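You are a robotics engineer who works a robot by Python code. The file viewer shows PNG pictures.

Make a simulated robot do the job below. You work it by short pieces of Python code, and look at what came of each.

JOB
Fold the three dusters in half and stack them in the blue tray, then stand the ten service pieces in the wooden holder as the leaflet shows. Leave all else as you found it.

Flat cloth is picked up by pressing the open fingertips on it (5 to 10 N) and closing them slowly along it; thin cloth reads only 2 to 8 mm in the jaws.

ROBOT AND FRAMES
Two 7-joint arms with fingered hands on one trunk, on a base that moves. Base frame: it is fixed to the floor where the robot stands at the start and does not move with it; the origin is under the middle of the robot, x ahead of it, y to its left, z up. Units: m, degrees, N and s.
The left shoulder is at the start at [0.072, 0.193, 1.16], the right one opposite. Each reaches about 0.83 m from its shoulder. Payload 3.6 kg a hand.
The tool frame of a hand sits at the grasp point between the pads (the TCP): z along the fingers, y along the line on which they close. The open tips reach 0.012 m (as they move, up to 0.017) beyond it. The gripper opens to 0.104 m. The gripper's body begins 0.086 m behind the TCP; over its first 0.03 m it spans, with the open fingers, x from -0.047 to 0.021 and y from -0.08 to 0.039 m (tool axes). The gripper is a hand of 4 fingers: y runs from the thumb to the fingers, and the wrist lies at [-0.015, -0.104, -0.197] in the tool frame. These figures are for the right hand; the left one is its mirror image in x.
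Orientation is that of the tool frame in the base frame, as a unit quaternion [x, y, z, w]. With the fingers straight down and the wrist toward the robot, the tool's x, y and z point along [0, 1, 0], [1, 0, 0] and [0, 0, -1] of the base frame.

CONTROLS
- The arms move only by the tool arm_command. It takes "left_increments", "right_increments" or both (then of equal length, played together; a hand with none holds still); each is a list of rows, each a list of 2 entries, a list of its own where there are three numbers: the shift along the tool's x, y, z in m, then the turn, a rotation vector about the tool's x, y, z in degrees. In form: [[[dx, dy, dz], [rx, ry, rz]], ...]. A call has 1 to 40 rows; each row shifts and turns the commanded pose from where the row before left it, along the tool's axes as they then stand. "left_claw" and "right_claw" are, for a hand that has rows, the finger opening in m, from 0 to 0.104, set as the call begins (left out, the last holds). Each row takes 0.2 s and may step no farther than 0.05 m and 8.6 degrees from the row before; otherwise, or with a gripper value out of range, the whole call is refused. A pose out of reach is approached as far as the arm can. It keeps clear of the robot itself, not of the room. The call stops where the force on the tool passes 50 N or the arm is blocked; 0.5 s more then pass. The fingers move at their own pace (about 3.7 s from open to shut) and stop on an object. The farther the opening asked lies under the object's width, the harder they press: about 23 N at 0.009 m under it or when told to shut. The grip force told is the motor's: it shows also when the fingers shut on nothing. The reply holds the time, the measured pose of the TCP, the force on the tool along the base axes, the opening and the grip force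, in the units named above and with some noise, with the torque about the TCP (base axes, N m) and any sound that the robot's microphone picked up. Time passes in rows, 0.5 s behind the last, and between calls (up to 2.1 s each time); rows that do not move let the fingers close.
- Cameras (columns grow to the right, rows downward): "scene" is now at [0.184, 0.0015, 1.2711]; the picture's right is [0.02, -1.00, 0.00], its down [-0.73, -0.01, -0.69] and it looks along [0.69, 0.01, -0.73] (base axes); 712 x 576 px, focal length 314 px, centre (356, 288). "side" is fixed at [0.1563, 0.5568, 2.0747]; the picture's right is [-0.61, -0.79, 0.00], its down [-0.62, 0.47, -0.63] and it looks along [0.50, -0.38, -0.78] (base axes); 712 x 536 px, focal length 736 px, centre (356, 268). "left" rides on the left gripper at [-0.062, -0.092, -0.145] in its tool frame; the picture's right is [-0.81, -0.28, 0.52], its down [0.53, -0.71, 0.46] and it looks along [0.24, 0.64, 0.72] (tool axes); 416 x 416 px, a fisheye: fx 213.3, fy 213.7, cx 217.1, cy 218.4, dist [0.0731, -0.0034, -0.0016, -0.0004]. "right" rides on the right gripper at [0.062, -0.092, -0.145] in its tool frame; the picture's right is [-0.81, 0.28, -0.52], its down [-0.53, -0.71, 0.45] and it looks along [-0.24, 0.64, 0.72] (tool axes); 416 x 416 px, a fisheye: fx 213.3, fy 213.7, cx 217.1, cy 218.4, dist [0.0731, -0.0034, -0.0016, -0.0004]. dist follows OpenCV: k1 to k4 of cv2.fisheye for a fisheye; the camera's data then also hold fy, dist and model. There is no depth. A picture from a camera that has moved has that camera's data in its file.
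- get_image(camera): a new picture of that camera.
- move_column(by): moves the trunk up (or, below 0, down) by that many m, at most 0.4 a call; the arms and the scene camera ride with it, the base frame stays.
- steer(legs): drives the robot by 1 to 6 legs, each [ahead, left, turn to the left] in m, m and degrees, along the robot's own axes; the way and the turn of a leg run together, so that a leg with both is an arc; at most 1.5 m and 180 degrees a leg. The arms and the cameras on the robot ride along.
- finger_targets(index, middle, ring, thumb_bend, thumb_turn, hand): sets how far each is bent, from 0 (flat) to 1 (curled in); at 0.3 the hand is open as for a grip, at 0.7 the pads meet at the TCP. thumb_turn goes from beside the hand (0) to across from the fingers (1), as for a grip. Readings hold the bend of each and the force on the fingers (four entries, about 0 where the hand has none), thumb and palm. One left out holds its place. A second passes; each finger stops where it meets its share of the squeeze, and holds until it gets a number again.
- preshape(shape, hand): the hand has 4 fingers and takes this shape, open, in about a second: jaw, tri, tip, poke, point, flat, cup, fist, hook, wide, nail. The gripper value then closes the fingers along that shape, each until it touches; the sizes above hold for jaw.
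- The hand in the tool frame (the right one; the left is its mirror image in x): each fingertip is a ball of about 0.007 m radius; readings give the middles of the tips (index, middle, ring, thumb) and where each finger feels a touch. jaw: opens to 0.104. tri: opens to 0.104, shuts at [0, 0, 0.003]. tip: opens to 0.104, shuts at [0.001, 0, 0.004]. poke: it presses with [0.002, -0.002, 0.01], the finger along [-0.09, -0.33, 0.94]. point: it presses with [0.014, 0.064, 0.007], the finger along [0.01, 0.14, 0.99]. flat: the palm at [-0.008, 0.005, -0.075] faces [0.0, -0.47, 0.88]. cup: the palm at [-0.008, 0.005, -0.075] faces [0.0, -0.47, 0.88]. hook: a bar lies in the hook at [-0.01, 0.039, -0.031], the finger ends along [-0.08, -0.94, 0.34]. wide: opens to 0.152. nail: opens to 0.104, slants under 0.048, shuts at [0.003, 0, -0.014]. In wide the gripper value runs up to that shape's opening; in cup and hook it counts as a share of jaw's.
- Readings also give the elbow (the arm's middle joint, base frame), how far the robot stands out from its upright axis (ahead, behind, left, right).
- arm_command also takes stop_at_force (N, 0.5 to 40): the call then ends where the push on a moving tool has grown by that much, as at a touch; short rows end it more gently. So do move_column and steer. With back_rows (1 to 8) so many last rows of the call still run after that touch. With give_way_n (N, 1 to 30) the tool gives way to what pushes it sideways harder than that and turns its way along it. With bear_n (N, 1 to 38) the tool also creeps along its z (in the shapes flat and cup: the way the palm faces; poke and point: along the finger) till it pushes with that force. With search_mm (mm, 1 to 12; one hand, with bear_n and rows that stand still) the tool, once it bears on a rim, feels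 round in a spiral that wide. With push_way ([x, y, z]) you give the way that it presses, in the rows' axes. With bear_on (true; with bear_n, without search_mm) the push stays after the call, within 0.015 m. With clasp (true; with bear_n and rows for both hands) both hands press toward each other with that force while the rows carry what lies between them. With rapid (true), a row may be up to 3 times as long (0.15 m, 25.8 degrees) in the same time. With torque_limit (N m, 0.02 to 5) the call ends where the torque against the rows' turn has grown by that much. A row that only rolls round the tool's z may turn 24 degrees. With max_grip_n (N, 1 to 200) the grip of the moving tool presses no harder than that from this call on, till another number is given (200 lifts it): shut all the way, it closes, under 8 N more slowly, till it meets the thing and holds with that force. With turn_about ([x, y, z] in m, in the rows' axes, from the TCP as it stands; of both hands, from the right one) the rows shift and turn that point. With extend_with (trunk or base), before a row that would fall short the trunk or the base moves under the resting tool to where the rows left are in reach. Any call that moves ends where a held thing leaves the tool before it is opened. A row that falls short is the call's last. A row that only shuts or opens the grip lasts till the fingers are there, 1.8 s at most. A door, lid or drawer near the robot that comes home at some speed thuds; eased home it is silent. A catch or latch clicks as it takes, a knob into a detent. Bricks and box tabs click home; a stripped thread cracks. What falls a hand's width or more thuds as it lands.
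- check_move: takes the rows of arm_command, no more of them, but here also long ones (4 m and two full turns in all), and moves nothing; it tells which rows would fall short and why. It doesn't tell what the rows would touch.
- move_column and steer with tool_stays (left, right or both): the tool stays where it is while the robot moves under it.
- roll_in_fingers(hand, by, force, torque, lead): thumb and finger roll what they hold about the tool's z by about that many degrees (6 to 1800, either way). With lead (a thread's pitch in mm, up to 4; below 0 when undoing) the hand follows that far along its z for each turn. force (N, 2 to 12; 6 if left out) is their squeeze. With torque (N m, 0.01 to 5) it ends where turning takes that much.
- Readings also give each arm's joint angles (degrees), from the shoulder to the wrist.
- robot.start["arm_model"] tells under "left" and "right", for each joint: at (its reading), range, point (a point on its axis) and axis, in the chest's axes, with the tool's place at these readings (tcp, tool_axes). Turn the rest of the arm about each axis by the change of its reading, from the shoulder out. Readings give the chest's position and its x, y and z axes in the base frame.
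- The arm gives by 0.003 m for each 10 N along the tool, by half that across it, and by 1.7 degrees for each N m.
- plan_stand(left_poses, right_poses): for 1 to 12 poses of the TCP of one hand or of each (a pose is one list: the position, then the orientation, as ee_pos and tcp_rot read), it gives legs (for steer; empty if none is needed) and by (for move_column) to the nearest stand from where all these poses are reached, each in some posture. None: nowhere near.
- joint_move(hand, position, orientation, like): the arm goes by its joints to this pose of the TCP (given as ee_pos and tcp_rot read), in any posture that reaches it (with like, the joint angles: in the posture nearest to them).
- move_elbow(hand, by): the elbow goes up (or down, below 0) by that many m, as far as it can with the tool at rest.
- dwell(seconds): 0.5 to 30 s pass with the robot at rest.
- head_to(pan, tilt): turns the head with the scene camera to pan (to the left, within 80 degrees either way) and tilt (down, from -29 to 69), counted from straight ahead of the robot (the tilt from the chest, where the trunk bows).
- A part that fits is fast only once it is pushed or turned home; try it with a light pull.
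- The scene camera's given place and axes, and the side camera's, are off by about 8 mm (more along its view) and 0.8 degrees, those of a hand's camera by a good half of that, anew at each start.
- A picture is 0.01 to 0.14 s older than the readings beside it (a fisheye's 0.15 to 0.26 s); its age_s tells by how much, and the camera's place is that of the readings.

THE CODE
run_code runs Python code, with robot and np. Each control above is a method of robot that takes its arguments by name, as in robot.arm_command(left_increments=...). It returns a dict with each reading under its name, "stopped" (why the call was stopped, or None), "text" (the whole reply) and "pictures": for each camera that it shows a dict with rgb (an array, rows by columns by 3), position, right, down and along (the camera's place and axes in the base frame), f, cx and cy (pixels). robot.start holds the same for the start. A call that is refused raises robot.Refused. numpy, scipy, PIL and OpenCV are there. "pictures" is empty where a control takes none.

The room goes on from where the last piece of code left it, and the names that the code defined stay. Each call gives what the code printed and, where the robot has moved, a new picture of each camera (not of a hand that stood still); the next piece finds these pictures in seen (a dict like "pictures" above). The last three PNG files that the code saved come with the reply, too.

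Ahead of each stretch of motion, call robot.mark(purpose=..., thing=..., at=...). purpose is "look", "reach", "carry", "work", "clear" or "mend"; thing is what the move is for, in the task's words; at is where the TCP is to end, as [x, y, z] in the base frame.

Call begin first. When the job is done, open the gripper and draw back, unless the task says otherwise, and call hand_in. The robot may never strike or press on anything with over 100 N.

Request:
begin()

```text
The code runs in /workdir/runs/start0.
time_s: 0.0
left_ee_pos: [0.4855, 0.106, 1.081]
left_tcp_rot: [0.706, 0.708, -0.001, 0.002]
left_wrist_force: [0.0, 0.0, 0.0]
left_moment: [0.0, 0.0, 0.0]
left_grip_width: 0.1036
left_gripper_force: 0.1
left_shape: jaw
left_bend: [0.3, 0.3, 0.3, 0.3, 0.97]
left_finger forces: [0.0, 0.0, 0.0, 0.1, 0.0, 0.0]
left_fingertips: [[-0.0065, 0.0578, 0.0026], [0.0112, 0.0593, 0.0035], [0.0277, 0.0594, 0.0001], [0.0005, -0.0588, 0.0018]]
left_joint angles: [124.3, 44.1, -72.4, 123.0, 68.6, -97.5, 74.3]
left_elbow: [0.313, 0.39, 1.193]
right_ee_pos: [0.4088, -0.2552, 0.9864]
right_tcp_rot: [0.706, 0.708, 0.002, -0.002]
right_wrist_force: [0.0, 0.0, 0.0]
right_moment: [0.0, 0.0, 0.0]
right_grip_width: 0.1036
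right_gripper_force: 0.0
right_shape: jaw
right_bend: [0.3, 0.3, 0.3, 0.3, 0.97]
right_finger forces: [0.0, 0.0, 0.1, 0.0, 0.0, 0.0]
right_fingertips: [[0.0062, 0.059, 0.0035], [-0.011, 0.0594, 0.0041], [-0.0278, 0.0595, -0.0001], [0.0005, -0.0587, 0.0024]]
right_joint angles: [49.9, 43.5, 3.6, 143.0, 48.6, -114.6, 35.4]
right_elbow: [0.18, -0.409, 0.961]
trunk travel left (down, up): [-0.394, 0.142]
robot x, y, heading: [-0.0031, 0.0052, 0.2]
stands out: [0.56, 0.26, 0.46, 0.48]
chest position: [0.0543, -0.0, 1.1701]
chest axes: [[0.8769, 0.0, -0.4807], [0.0, 1.0, 0.0], [0.4807, 0.0, 0.8769]]
head pan, tilt: [1.0, 46.7]
at 0 s; pictures: scene, right, left, side
```

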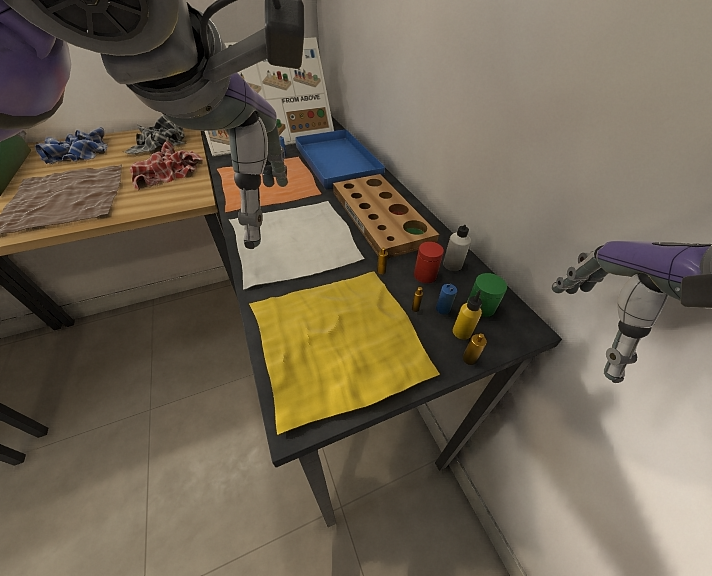

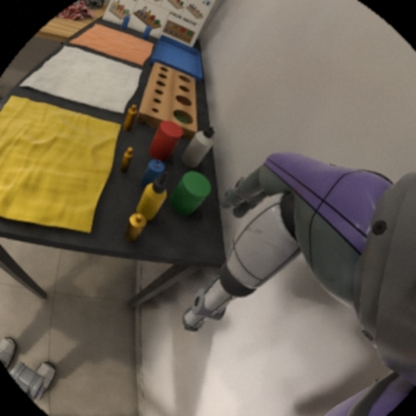

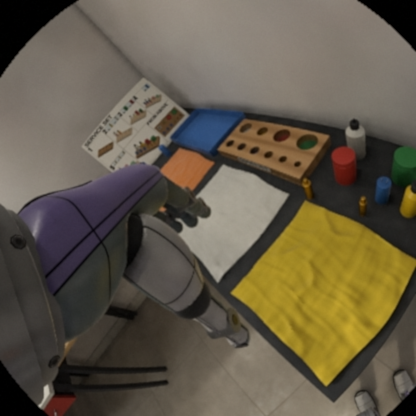

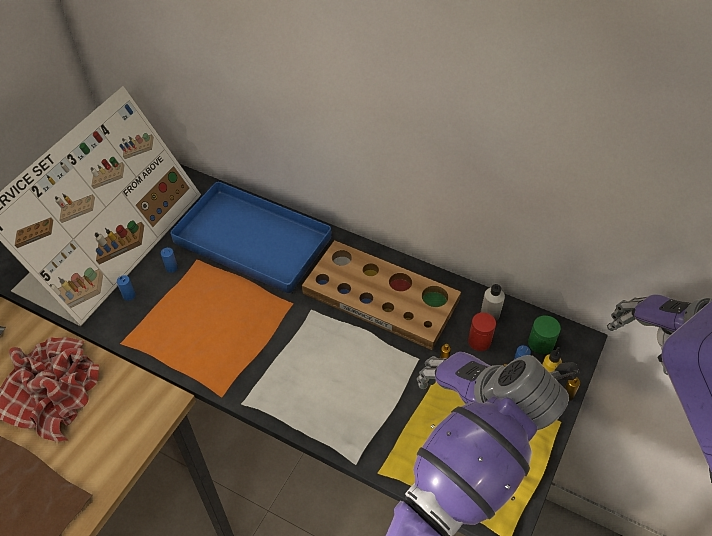

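```python
from PIL import Image
import cv2, json
S=robot.start
print(S.keys())
P=S['pictures']
for k,v in P.items():
    print(k,{a:(b if a!='rgb' else b.shape) for a,b in v.items()})
print(json.dumps(S['arm_model']))
def crop(p,box,scale,name):
    im=Image.fromarray(p['rgb']).crop(box)
    im=im.resize((int(im.width*scale),int(im.height*scale)),Image.LANCZOS); im.save(name)
crop(P['side'],(0,70,240,340),4.5,'a.png')
crop(P['scene'],(200,20,570,440),3,'b.png')
crop(P['side'],(280,210,620,420),3.5,'c.png')
```

```text
dict_keys(['stopped', 'text', 'time_s', 'left_ee_pos', 'left_tcp_rot', 'left_wrist_force', 'left_moment', 'left_grip_width', 'left_gripper_force', 'left_shape', 'left_bend', 'left_finger forces', 'left_fingertips', 'left_joint angles', 'left_elbow', 'right_ee_pos', 'right_tcp_rot', 'right_wrist_force', 'right_moment', 'right_grip_width', 'right_gripper_force', 'right_shape', 'right_bend', 'right_finger forces', 'right_fingertips', 'right_joint angles', 'right_elbow', 'trunk travel left (down, up)', 'robot x, y, heading', 'stands out', 'chest position', 'chest axes', 'head pan, tilt', 'pictures', 'arm_model'])
scene {'position': array([0.184 , 0.0015, 1.2711]), 'right': array([ 0.0179, -0.9998,  0.    ]), 'down': array([-0.728 , -0.013 , -0.6855]), 'along': array([ 0.6854,  0.0122, -0.7281]), 'f': 313.5, 'cx': 356.0, 'cy': 288.0, 'age_s': 0.042, 'rgb': (576, 712, 3)}
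right {'position': array([ 0.3177, -0.1941,  1.1309]), 'right': array([ 0.2782, -0.8121,  0.5129]), 'down': array([-0.7123, -0.5326, -0.457 ]), 'along': array([ 0.6444, -0.2382, -0.7266]), 'f': 213.3, 'cx': 217.1, 'cy': 218.4, 'fy': 213.7, 'dist': array([ 0.0731, -0.0034, -0.0016, -0.0004]), 'model': 'fisheye', 'age_s': 0.247, 'rgb': (416, 416, 3)}
left {'position': array([0.3937, 0.0436, 1.2251]), 'right': array([-0.271 , -0.8134, -0.5146]), 'down': array([-0.7154,  0.5279, -0.4577]), 'along': array([ 0.644 ,  0.2442, -0.725 ]), 'f': 213.3, 'cx': 217.1, 'cy': 218.4, 'fy': 213.7, 'dist': array([ 0.0731, -0.0034, -0.0016, -0.0004]), 'model': 'fisheye', 'age_s': 0.22, 'rgb': (416, 416, 3)}
side {'position': array([0.1563, 0.5568, 2.0747]), 'right': array([-0.6081, -0.7939,  0.    ]), 'down': array([-0.6187,  0.474 , -0.6265]), 'along': array([ 0.4974, -0.381 , -0.7794]), 'f': 735.9, 'cx': 356.0, 'cy': 268.0, 'age_s': 0.047, 'rgb': (536, 712, 3)}
{"left": {"at": [124.32, 44.09, -72.36, 123.02, 68.56, -97.46, 74.31], "range": [[-66.0, 170.0], [-23.0, 147.0], [-147.0, 147.0], [2.0, 144.0], [-164.0, 164.0], [-115.0, 115.0], [-172.0, 172.0]], "point": [[0.02, 0.1246, 0.0], [0.02, 0.1926, 0.0], [0.0755, 0.2577, 0.0379], [0.2161, 0.3897, 0.1446], [0.2359, 0.308, 0.1923], [0.2344, 0.1214, 0.2515], [0.2846, 0.1213, 0.229]], "axis": [[0.0, -1.0, 0.0], [-0.5638, 0.0, 0.8259], [-0.5932, -0.6958, -0.405], [0.7115, -0.2177, -0.6682], [0.0073, 0.9531, -0.3027], [-0.394, -0.2755, -0.8768], [-0.9122, 0.0009, 0.4096]], "slides": [false, false, false, false, false, false, false], "tcp": [0.421, 0.106, 0.1292], "tool_axes": [[-0.0013, 1.0, -0.0051], [0.8762, 0.0036, 0.482], [0.482, -0.0038, -0.8762]]}, "right": {"at": [49.92, 43.53, 3.55, 143.01, 48.58, -114.6, 35.36], "range": [[-66.0, 170.0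], [-23.0, 147.0], [-147.0, 147.0], [2.0, 144.0], [-164.0, 164.0], [-115.0, 115.0], [-172.0, 172.0]], "point": [[0.02, -0.1246, 0.0], [0.02, -0.1926, 0.0], [0.0719, -0.2571, -0.0437], [0.2109, -0.4088, -0.1226], [0.2278, -0.3737, -0.0341], [0.2129, -0.2713, 0.1321], [0.263, -0.271, 0.1095]], "axis": [[0.0, -1.0, 0.0], [-0.6438, 0.0, -0.7652], [0.5548, -0.6888, -0.4668], [-0.5659, -0.7236, 0.3952], [-0.0761, 0.5231, 0.8489], [0.2413, -0.8164, 0.5247], [0.9114, 0.0048, -0.4116]], "slides": [false, false, false, false, false, false, false], "tcp": [0.3991, -0.2552, 0.0093], "tool_axes": [[-0.0038, 1.0, 0.0033], [0.8772, 0.0018, 0.4802], [0.4802, 0.0047, -0.8772]]}}
at 0 s; pictures: a.png, b.png, c.png
```

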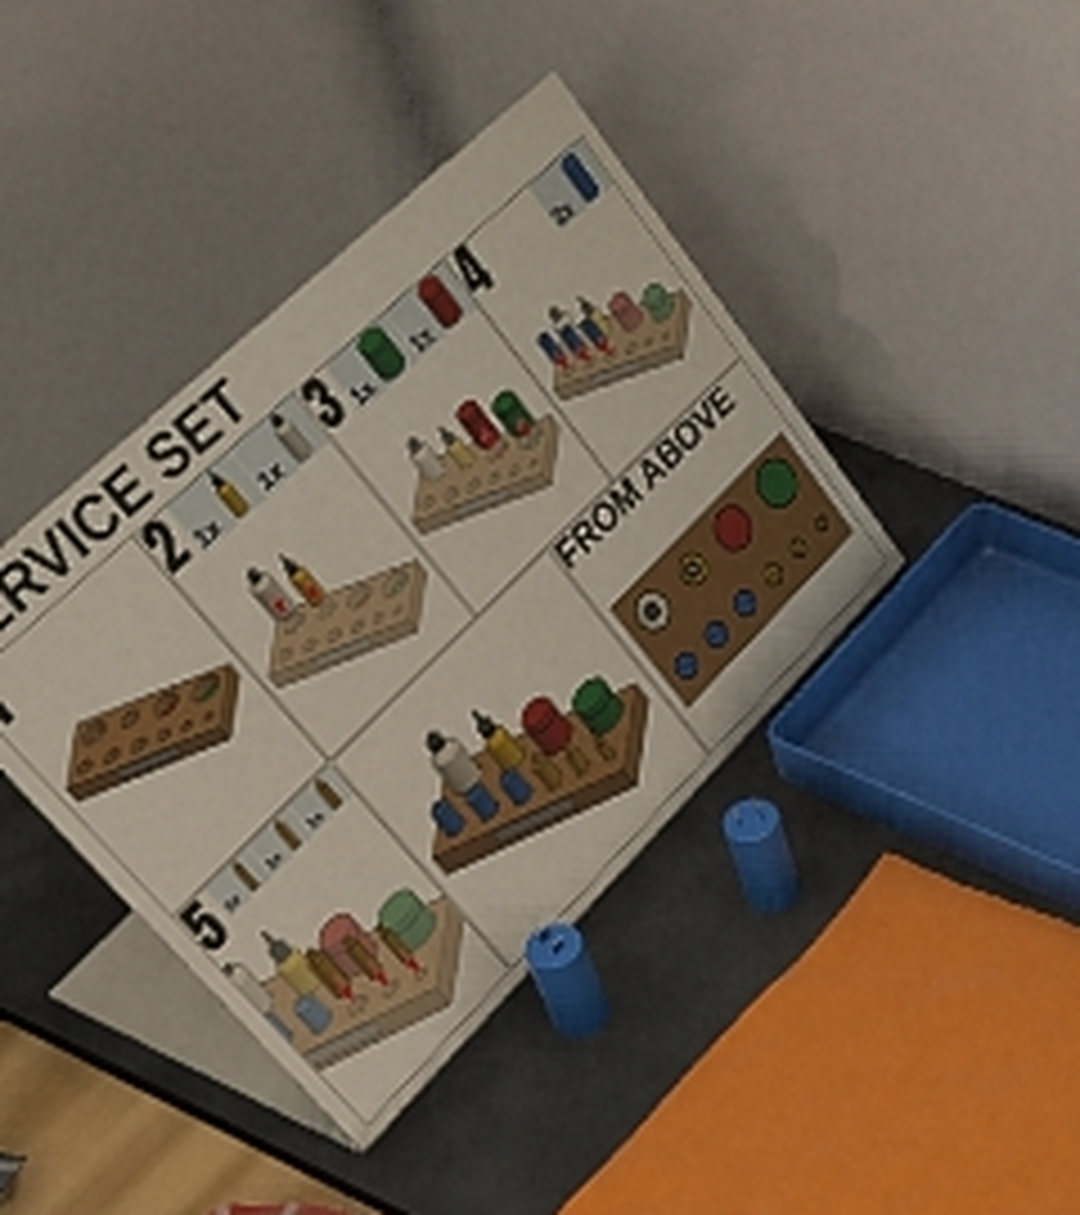

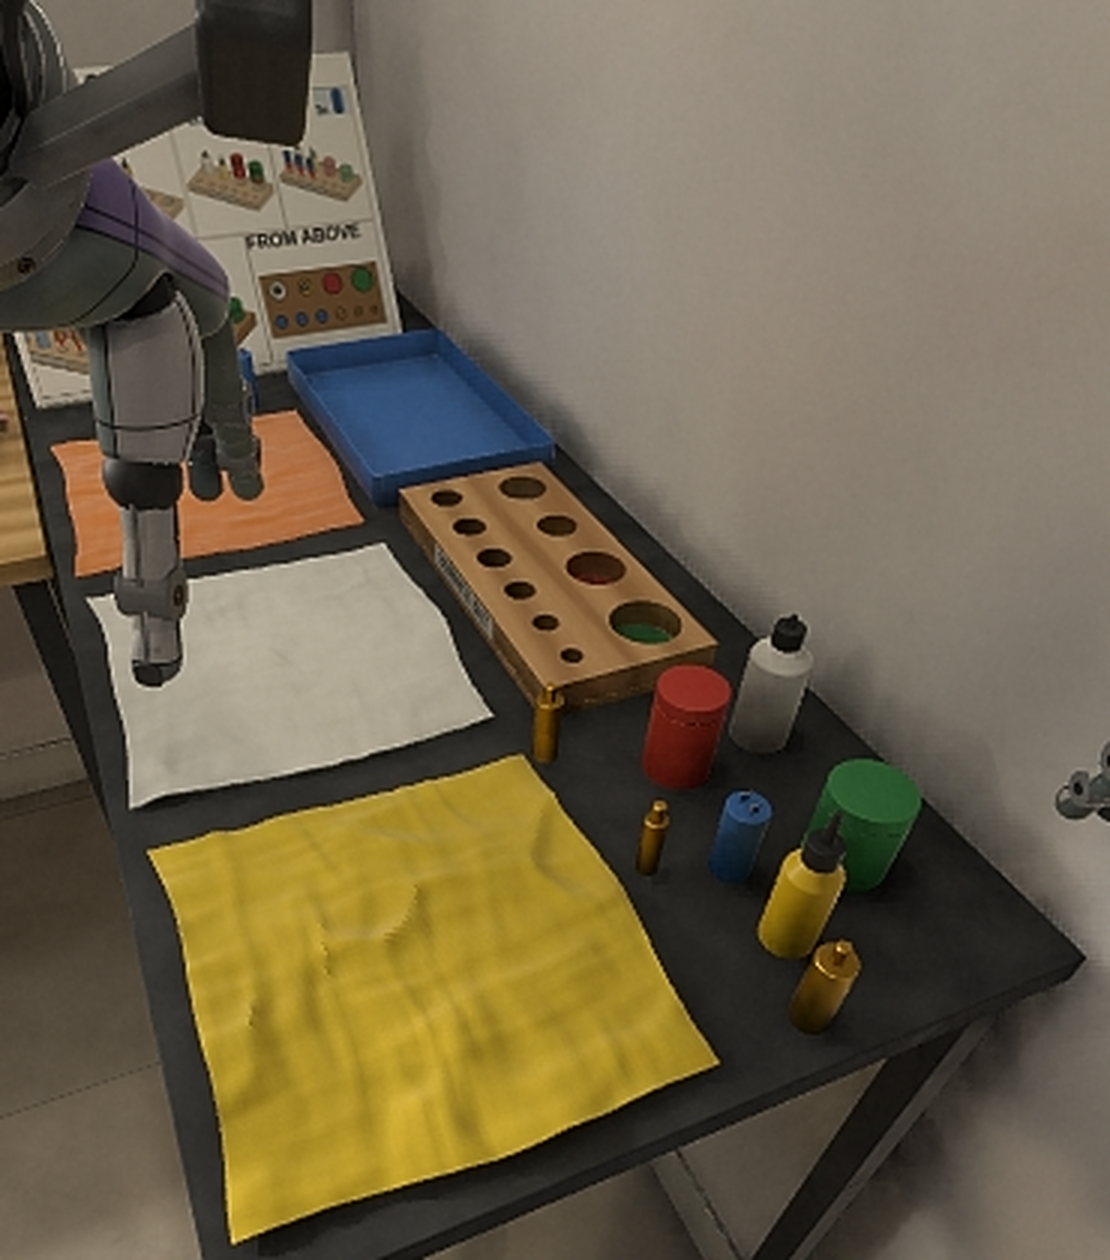

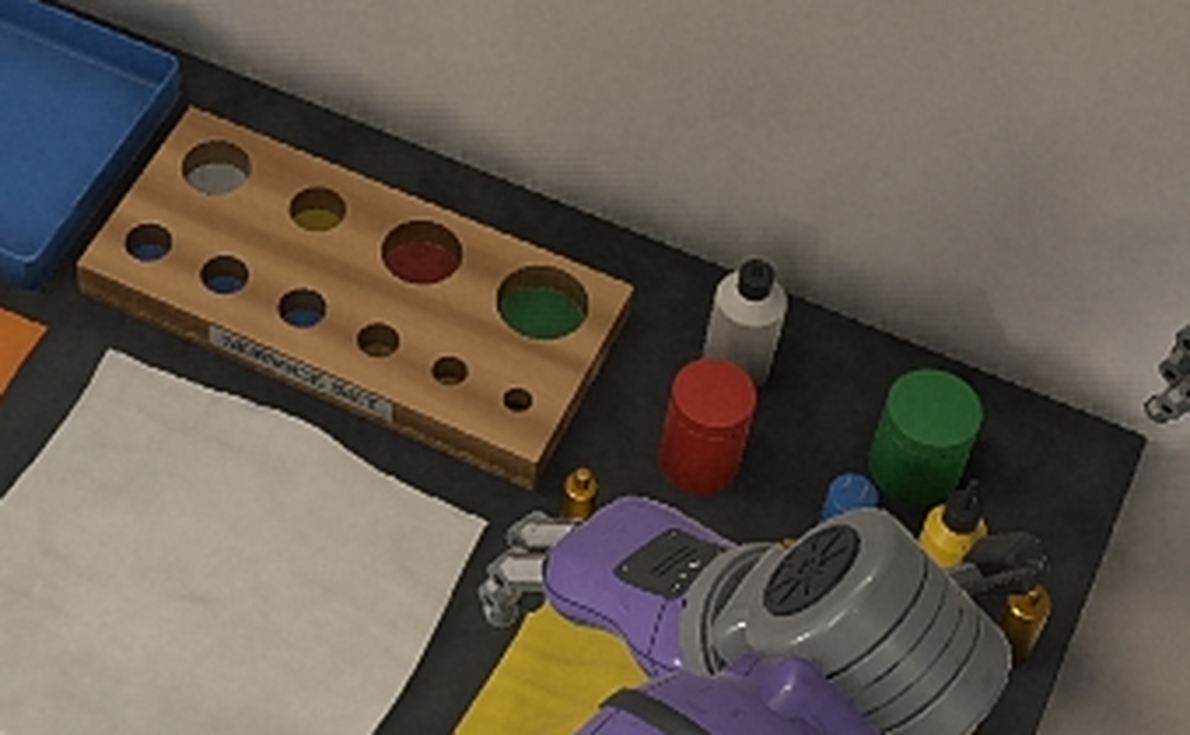

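```python
from scipy.spatial.transform import Rotation as Rot
from scipy.optimize import least_squares
np.set_printoptions(precision=4,suppress=True,linewidth=160)
def camR(p): return np.stack([p['right'],p['down'],p['along']],1)
def ray(p,u,v):
    if p.get('model')=='fisheye':
        x=(u-p['cx'])/p['f']; y=(v-p['cy'])/p['fy']; rd=np.hypot(x,y); th=rd; k=p['dist']
        for _ in range(20):
            f=th*(1+k[0]*th**2+k[1]*th**4+k[2]*th**6+k[3]*th**8)-rd
            df=1+3*k[0]*th**2+5*k[1]*th**4+7*k[2]*th**6+9*k[3]*th**8
            th-=f/df
        d=np.array([np.sin(th)*x/max(rd,1e-9),np.sin(th)*y/max(rd,1e-9),np.cos(th)])
    else:
        d=np.array([(u-p['cx'])/p['f'],(v-p['cy'])/p['f'],1.0])
    d=camR(p)@d
    return d/np.linalg.norm(d)
def proj(p,X):
    X=np.asarray(X,float); q=(X-p['position'])@camR(p)
    if p.get('model')=='fisheye':
        r=np.hypot(q[...,0],q[...,1]); th=np.arctan2(r,q[...,2]); k=p['dist']
        rd=th*(1+k[0]*th**2+k[1]*th**4+k[2]*th**6+k[3]*th**8)
        return np.stack([p['cx']+p['f']*rd*q[...,0]/np.maximum(r,1e-9),p['cy']+p['fy']*rd*q[...,1]/np.maximum(r,1e-9)],-1)
    return np.stack([p['cx']+p['f']*q[...,0]/q[...,2],p['cy']+p['f']*q[...,1]/q[...,2]],-1)
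def onz(p,u,v,z):
    d=ray(p,u,v); return p['position']+d*(z-p['position'][2])/d[2]
def tri(obs):
    A=np.zeros((3,3)); b=np.zeros(3)
    for p,u,v in obs:
        d=ray(p,u,v); M=np.eye(3)-np.outer(d,d); A+=M; b+=M@p['position']
    X=np.linalg.solve(A,b)
    return X,[np.round(proj(p,X)-[u,v],1) for p,u,v in obs]
sc,sd=P['scene'],P['side']
pts={'tab_corner_wall':((561,339),(607,335)),
 'white_far_right':((364,259),(419,359)),
 'white_far_left':((329,201.5),(311,310)),
 'white_near_right':((243.5,289),(357,463)),
 'white_near_left':((229,219),(242,404)),
 'orange_far_right':((321,194),(293,303)),
 'orange_far_left':((299,157),(197,260)),
 'orange_near_left':((217,168),(121,344)),
 'orange_near_right':((225.5,212),(222,395)),
 'yellow_near_left':((249.5,303.5),(378,473)),
 'hole_white':((374,182.5),(341.7,257.7)),
 'hole_green':((415,227.5),(435,296.3)),
 'hole_b1':((349,186),(322.3,279.3)),
 'hole_small':((390.3,238.5),(428,324)),
 'red_top':((431,249.3),(484,322.5)),
 'green_top':((490,284),(546.5,326.5)),
 'leaf_top_right':((316,37.5),(123,86)),
}
for k,(a,b) in pts.items():
    print(k,*tri([(sc,*a),(sd,*b)]))
```

```text
tab_corner_wall [ 0.5134 -0.3688  0.7952] [array([ 2.7, -0.6]), array([-1.6,  1.4])]
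white_far_right [ 0.6916 -0.0089  0.8261] [array([ 1.1, -1. ]), array([-0.5,  1.5])]
white_far_left [0.9248 0.0868 0.8199] [array([ 0.1, -0. ]), array([-0.,  0.])]
white_near_right [0.5903 0.2221 0.8353] [array([ 0.8, -1. ]), array([0. , 1.3])]
white_near_left [0.8185 0.3201 0.8336] [array([-0.1,  0.2]), array([ 0. , -0.4])]
orange_far_right [0.9587 0.1096 0.8237] [array([ 0.6, -0.5]), array([-0.3,  0.9])]
orange_far_left [1.1905 0.2064 0.8192] [array([-0.4,  0.4]), array([ 0.3, -0.8])]
orange_near_left [1.0851 0.4386 0.8297] [array([-0.7,  0.8]), array([ 0.4, -1.6])]
orange_near_right [0.8588 0.3408 0.8287] [array([ 0.5, -0.5]), array([-0.1,  0.8])]
yellow_near_left [0.5546 0.2027 0.8336] [array([ 0.4, -0.5]), array([0. , 0.6])]
hole_white [ 0.9805 -0.0346  0.8468] [array([ 0.5, -0.4]), array([-0.3,  0.6])]
hole_green [ 0.7794 -0.1252  0.8455] [array([ 1.1, -0.8]), array([-0.7,  1.2])]
hole_b1 [0.9575 0.0333 0.848 ] [array([ 0.3, -0.2]), array([-0.2,  0.4])]
hole_small [ 0.7335 -0.066   0.8492] [array([ 1.2, -1. ]), array([-0.6,  1.4])]
red_top [ 0.6523 -0.1361  0.8868] [array([ 1.4, -0.9]), array([-0.7,  1.3])]
green_top [ 0.5767 -0.2339  0.872 ] [array([ 2.4, -1.2]), array([-1.4,  1.8])]
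leaf_top_right [1.5003 0.1606 1.0814] [array([-0.8,  0.8]), array([ 0.8, -1.3])]
at 0 s; pictures: none, as the robot has not moved
```

```python
def topdown(p,z,x0,x1,y0,y1,res,ang=0,org=(0,0)):
    # picture: up = +x', left = +y'
    xs=np.arange(x1,x0,-res); ys=np.arange(y1,y0,-res)
    X,Y=np.meshgrid(xs,ys,indexing='ij'); c,s=np.cos(np.radians(ang)),np.sin(np.radians(ang))
    W=np.stack([org[0]+c*X-s*Y,org[1]+s*X+c*Y,np.full_like(X,z)],-1)
    uv=proj(p,W).astype(np.float32)
    front=((W-p['position'])@p['along'])>0
    im=cv2.remap(p['rgb'],uv[...,0],uv[...,1],cv2.INTER_CUBIC); im[~front]=0
    return im
def grid(im,x0,x1,y0,y1,res,step=0.1):
    im=im.copy()
    for x in np.arange(np.ceil(x0/step)*step,x1,step):
        r=int((x1-x)/res); cv2.line(im,(0,r),(im.shape[1],r),(255,255,255),1); cv2.putText(im,'%.2f'%x,(2,r-2),0,0.4,(0,255,255),1)
    for y in np.arange(np.ceil(y0/step)*step,y1,step):
        r=int((y1-y)/res); cv2.line(im,(r,0),(r,im.shape[0]),(255,255,255),1); cv2.putText(im,'%.2f'%y,(r+2,12),0,0.4,(0,255,255),1)
    return im
a=(0.1,1.7,-0.5,1.3,0.002)
Image.fromarray(grid(topdown(sc,0.825,*a),*a,0.2)).save('a.png')
crop(P['left'],(0,0,416,416),2.6,'b.png')
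crop(P['right'],(0,0,416,416),2.6,'c.png')
```

```text
at 0 s; pictures: a.png, b.png, c.png
```

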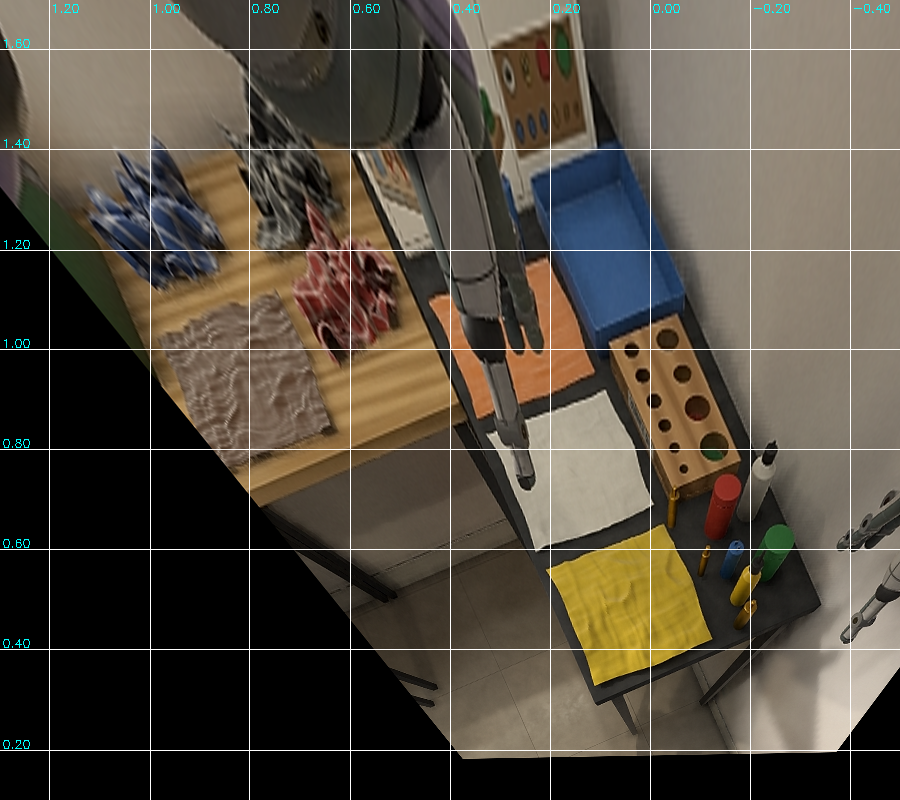

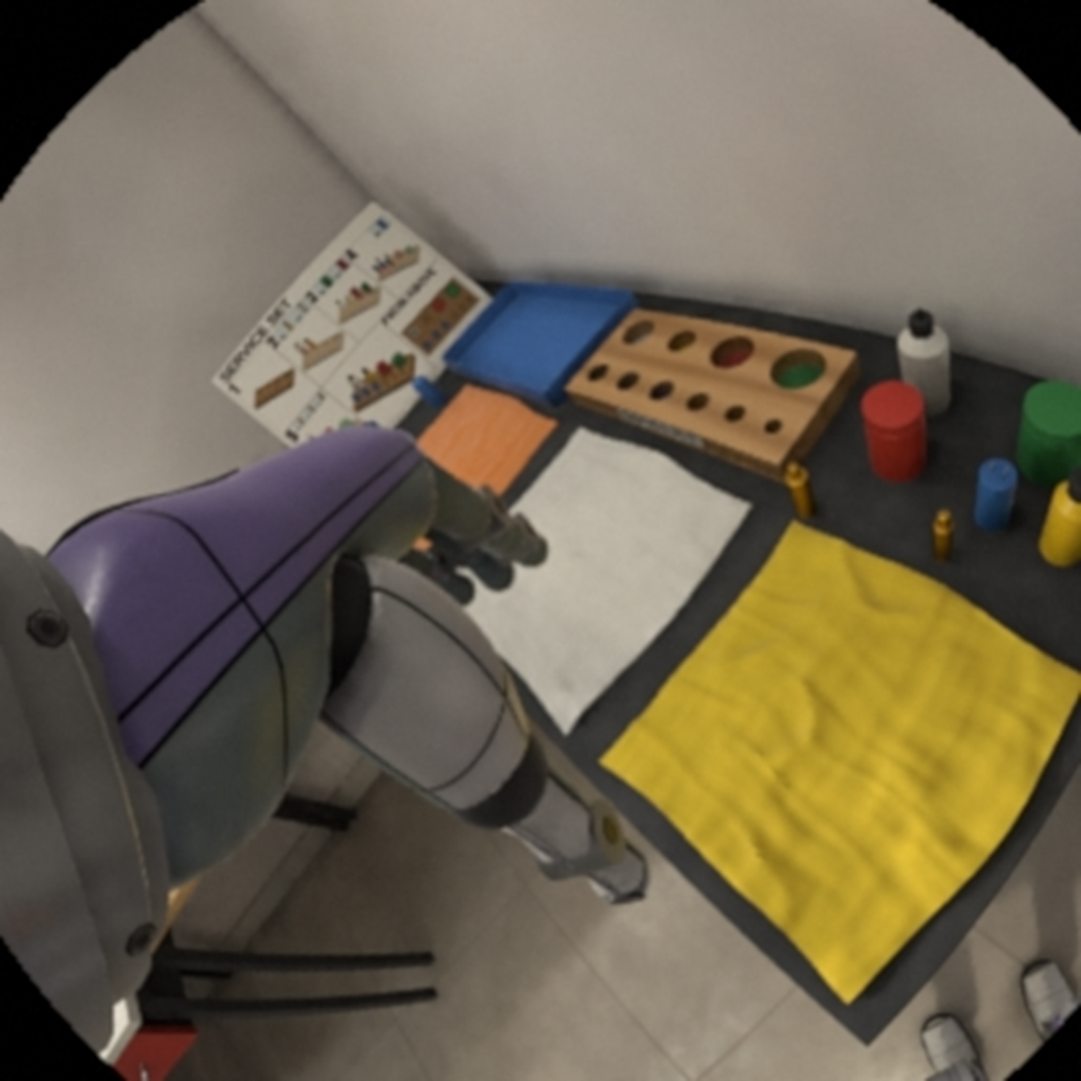

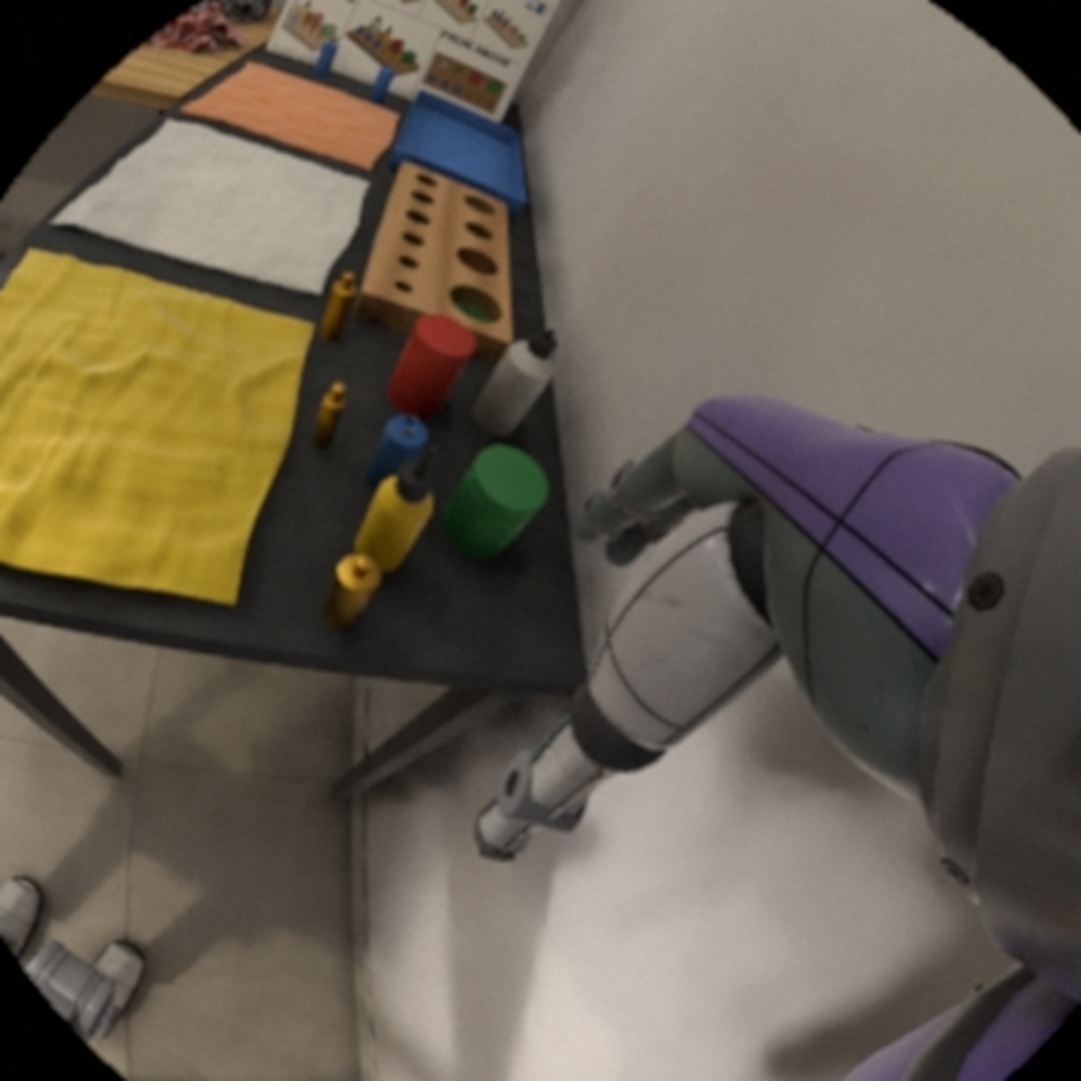

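```python
robot.mark(purpose="look",thing="floor in front of the table",at=[0.4855,0.106,1.081])
r=robot.head_to(pan=68,tilt=55)
print(r['text'])
g=robot.get_image(camera='scene'); L1=g['pictures']['scene']
print({a:b for a,b in L1.items() if a!='rgb'})
```

```text
time_s: 1.8
left_ee_pos: [0.4855, 0.106, 1.081]
left_tcp_rot: [0.706, 0.708, -0.001, 0.002]
left_wrist_force: [0.0, 0.0, 0.0]
left_moment: [0.0, 0.0, 0.0]
left_grip_width: 0.1036
left_gripper_force: 0.2
left_shape: jaw
left_bend: [0.3, 0.3, 0.3, 0.3, 0.97]
left_finger forces: [0.0, 0.0, 0.0, 0.0, 0.0, 0.1]
left_fingertips: [[-0.0065, 0.0578, 0.0026], [0.0112, 0.0593, 0.0035], [0.0277, 0.0594, 0.0001], [0.0005, -0.0588, 0.0018]]
left_joint angles: [124.3, 44.1, -72.4, 123.0, 68.6, -97.5, 74.3]
left_elbow: [0.313, 0.39, 1.193]
right_ee_pos: [0.4088, -0.2552, 0.9864]
right_tcp_rot: [0.706, 0.708, 0.002, -0.002]
right_wrist_force: [0.1, 0.0, 0.1]
right_moment: [0.0, 0.02, 0.0]
right_grip_width: 0.1036
right_gripper_force: 0.0
right_shape: jaw
right_bend: [0.3, 0.3, 0.3, 0.3, 0.97]
right_finger forces: [0.1, 0.0, 0.1, 0.0, 0.1, 0.0]
right_fingertips: [[0.0062, 0.059, 0.0035], [-0.011, 0.0594, 0.0041], [-0.0278, 0.0595, -0.0001], [0.0005, -0.0587, 0.0024]]
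right_joint angles: [49.9, 43.5, 3.6, 143.0, 48.6, -114.6, 35.4]
right_elbow: [0.18, -0.409, 0.961]
trunk travel left (down, up): [-0.394, 0.142]
robot x, y, heading: [-0.0031, 0.0052, 0.2]
stands out: [0.56, 0.26, 0.46, 0.48]
chest position: [0.0543, -0.0, 1.1701]
chest axes: [[0.8769, 0.0, -0.4807], [0.0, 1.0, 0.0], [0.4807, 0.0, 0.8769]]
head pan, tilt: [68.0, 55.1]
{'position': array([0.126 , 0.0723, 1.259 ]), 'right': array([ 0.9275, -0.3738,  0.    ]), 'down': array([-0.3066, -0.7607, -0.5722]), 'along': array([ 0.2139,  0.5307, -0.8201]), 'f': 313.5, 'cx': 356.0, 'cy': 288.0, 'age_s': 0.049}
at 2 s; pictures: scene, side
```

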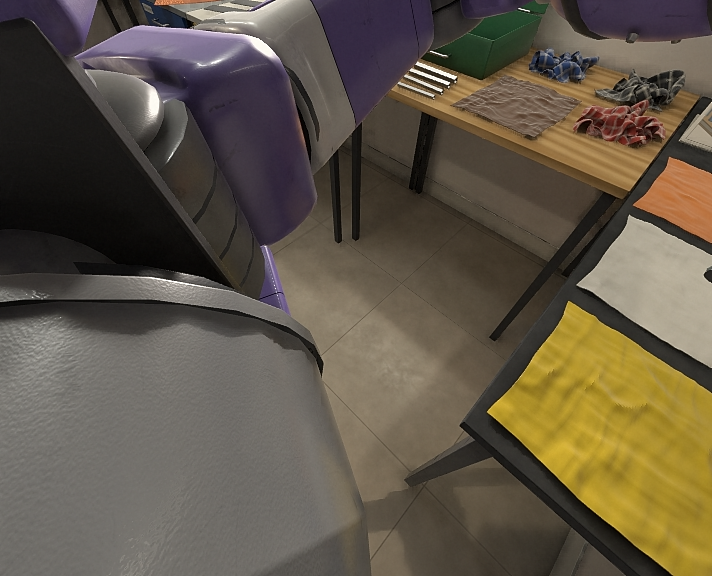

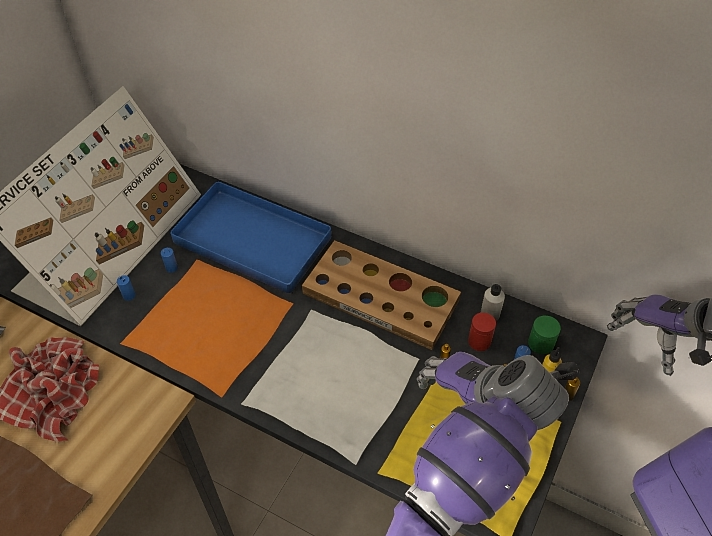

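```python
Z=0.825
for n,(p,u,v,z) in dict(c0=(sc,273,462,Z),c1=(sc,561,339,Z),e=(sc,216,205,Z),c0b=(L1,462,424,Z),wood_c=(L1,625,190,Z),wood_e=(L1,390,92,Z),
   leg1=(L1,338,240,0),leg2=(L1,356,238,0),leg3=(L1,492,338,0),leg4=(L1,408,482,0),leg4b=(sc,331,525,0),leg5=(L1,415,190,0),wall=(sc,440,468,0),
   wood_side=(sd,195,398,Z),wood_side2=(sd,98,535,Z),wood_side3=(sd,0,296,Z),tab3=(L1,160,5,Z),tab3b=(L1,200,22,Z)).items():
    print(n,onz(p,u,v,z))
ANG=22.6
a=(-0.6,1.6,-0.7,1.5,0.0025)
i1=grid(topdown(L1,Z,*a,ang=ANG,org=(0.297,0.11)),*a,0.2)
i2=grid(topdown(L1,0,*a,ang=ANG,org=(0.297,0.11)),*a,0.2)
Image.fromarray(i1).save('a.png');Image.fromarray(i2).save('b.png')
a=(-0.1,1.4,-0.6,0.3,0.0014)
Image.fromarray(grid(topdown(sd,Z,*a,ang=ANG,org=(0.297,0.11)),*a,0.1)).save('c.png')
```

```text
c0 [0.2953 0.11   0.825 ]
c1 [ 0.4915 -0.3405  0.825 ]
e [0.8941 0.3786 0.825 ]
c0b [0.2863 0.1025 0.825 ]
wood_c [0.8743 0.3754 0.825 ]
wood_e [0.6011 0.9788 0.825 ]
leg1 [0.4828 1.2215 0.    ]
leg2 [0.58   1.1986 0.    ]
leg3 [0.9098 0.4138 0.    ]
leg4 [0.3169 0.0701 0.    ]
leg4b [0.3203 0.0852 0.    ]
leg5 [1.0769 1.443  0.    ]
wall [ 0.4925 -0.2967  0.    ]
wood_side [0.888  0.3833 0.825 ]
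wood_side2 [0.7598 0.6428 0.825 ]
wood_side3 [1.3512 0.5896 0.825 ]
tab3 [-0.0015  2.1469  0.825 ]
tab3b [0.1422 1.8391 0.825 ]
at 2 s; pictures: a.png, b.png, c.png
```

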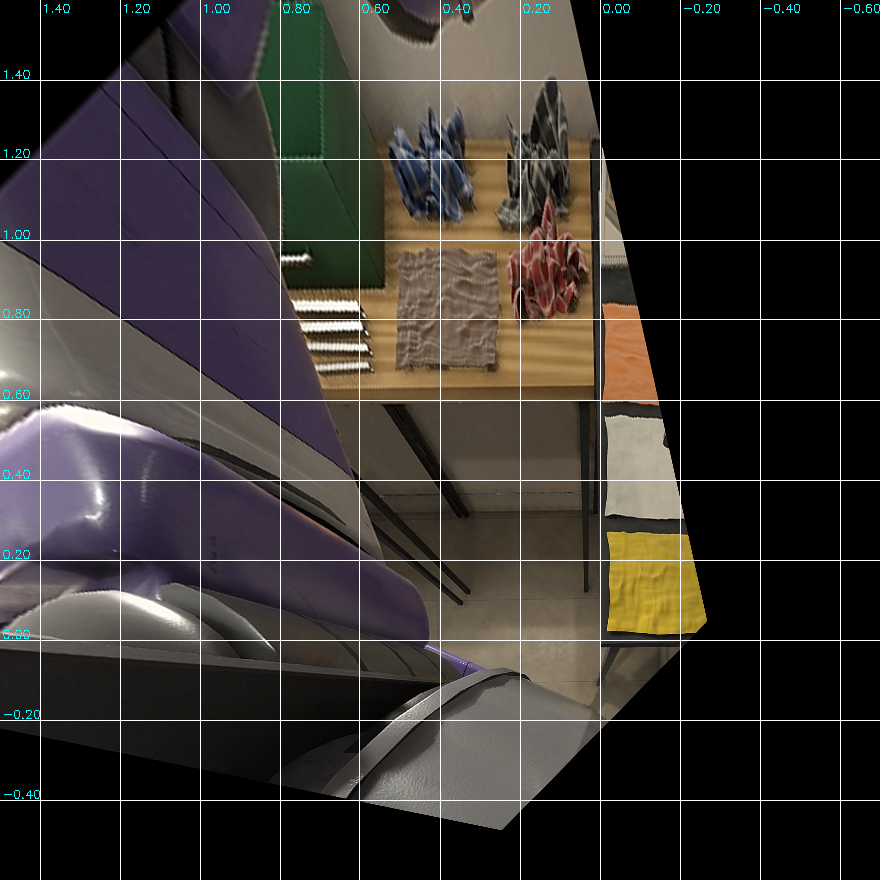

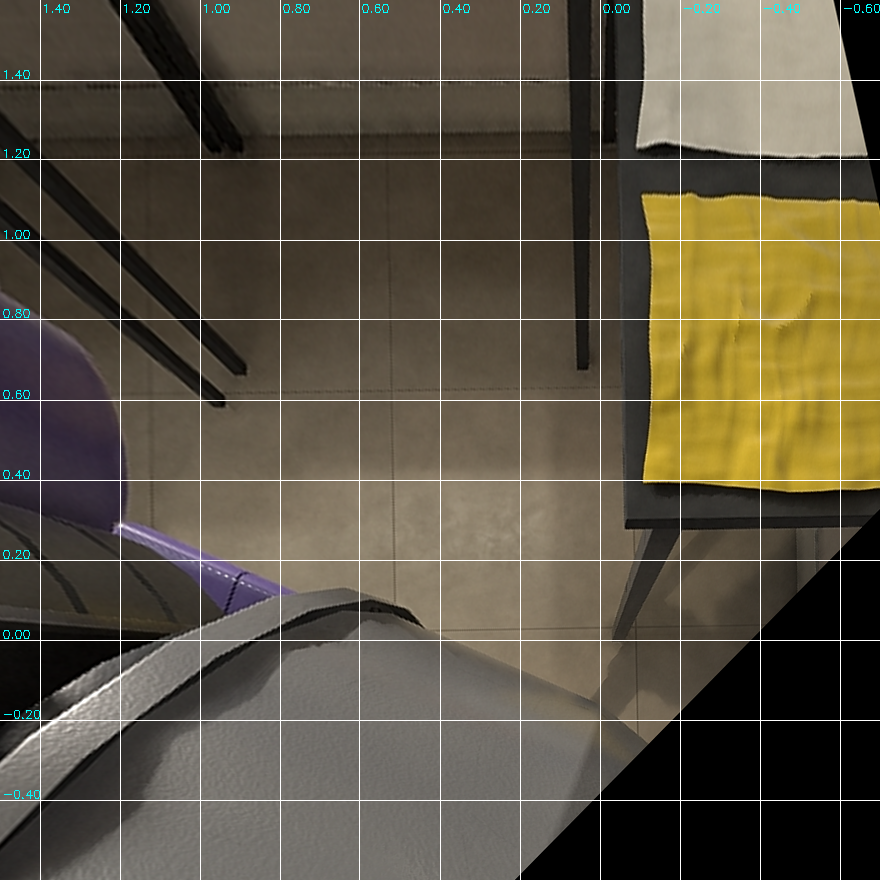

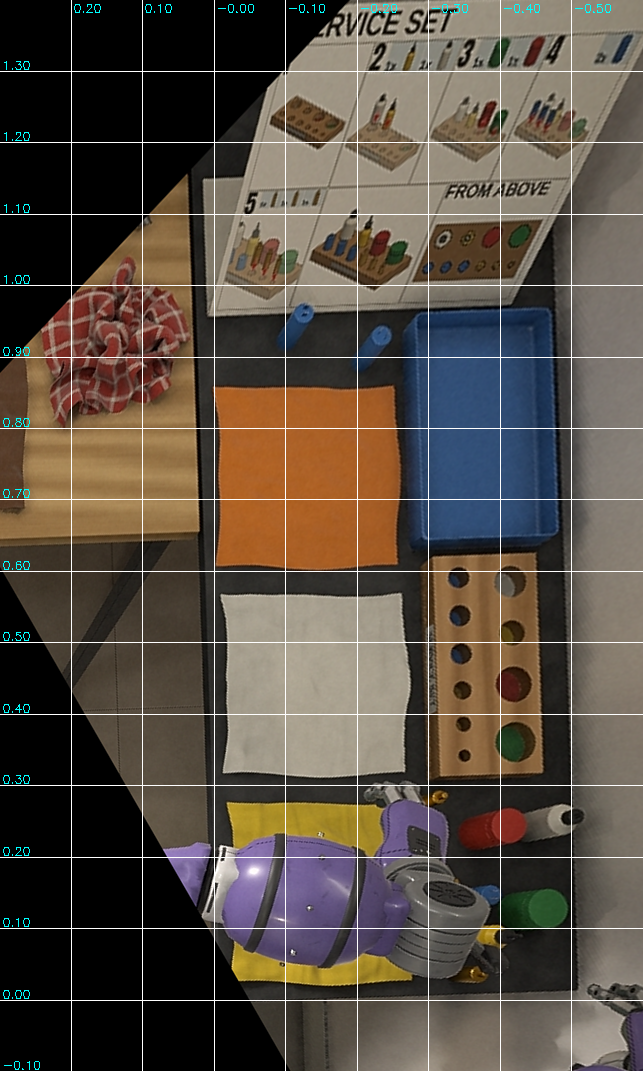

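```python
ANG=23.5; ORG=np.array([0.297,0.11,0.0]); RT=Rot.from_euler('z',ANG,degrees=True).as_matrix()
def T2B(p): return ORG+RT@np.asarray(p,float)
def B2T(p): return (np.asarray(p,float)-ORG)@RT
R0=np.array([[0,1,0],[1,0,0],[0,0,-1.]]).T
def Rtool(yaw,pitch=0,roll=0):
    # yaw: heading of tool y, counted to the left from 'facing the wall'; pitch>0: fingers point forward
    return Rot.from_euler('z',ANG-90+yaw,degrees=True).as_matrix()@Rot.from_euler('y',-pitch,degrees=True).as_matrix()@Rot.from_euler('x',roll,degrees=True).as_matrix()@R0
def pose(pt,yaw=0,pitch=0,roll=0): return [float(x) for x in list(T2B(pt))+list(Rot.from_matrix(Rtool(yaw,pitch,roll)).as_quat())]
def legs_end(legs,start=(0,0,0)):
    x,y,h=start
    for a,l,t in legs:
        hr=np.radians(h); tr=np.radians(t)
        x+=a*np.cos(hr)-l*np.sin(hr); y+=a*np.sin(hr)+l*np.cos(hr); h+=t
    return B2T([x,y,0])[:2],h-(ANG-90)
def ps(L=None,R=None):
    kw={}
    if L: kw['left_poses']=L
    if R: kw['right_poses']=R
    try:
        r=robot.plan_stand(**kw)
    except robot.Refused as e:
        print('refused',e); return
    print(r['text'][:600]); 
    if r.get('legs') is not None: print(legs_end(r['legs']))
    return r
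r=ps([pose([0.89,-0.31,0.84]),pose([0.89,-0.43,0.96]),pose([0.82,-0.13,0.83])],[pose([0.71,-0.31,0.84]),pose([0.71,-0.43,0.96]),pose([0.64,-0.13,0.83])])
r=ps([pose([0.53,-0.14,0.83])],[pose([0.35,-0.14,0.83])])
r=ps([pose([0.89,-0.31,0.84])])
r=ps(None,[pose([0.71,-0.31,0.84])])
```

```text
legs: None
by: None
legs: [[0.3, 0.375, 0.0], [0.0, 0.0, -15.0]]
by: 0.0
(array([0.1084, 0.2418]), 51.5)
legs: [[0.6, 0.375, 0.0], [0.0, 0.0, -30.0]]
by: -0.1
(array([0.3835, 0.1222]), 36.5)
legs: [[0.45, 0.375, 0.0]]
by: -0.1
(array([0.246, 0.182]), 66.5)
at 2 s; pictures: scene, side
```

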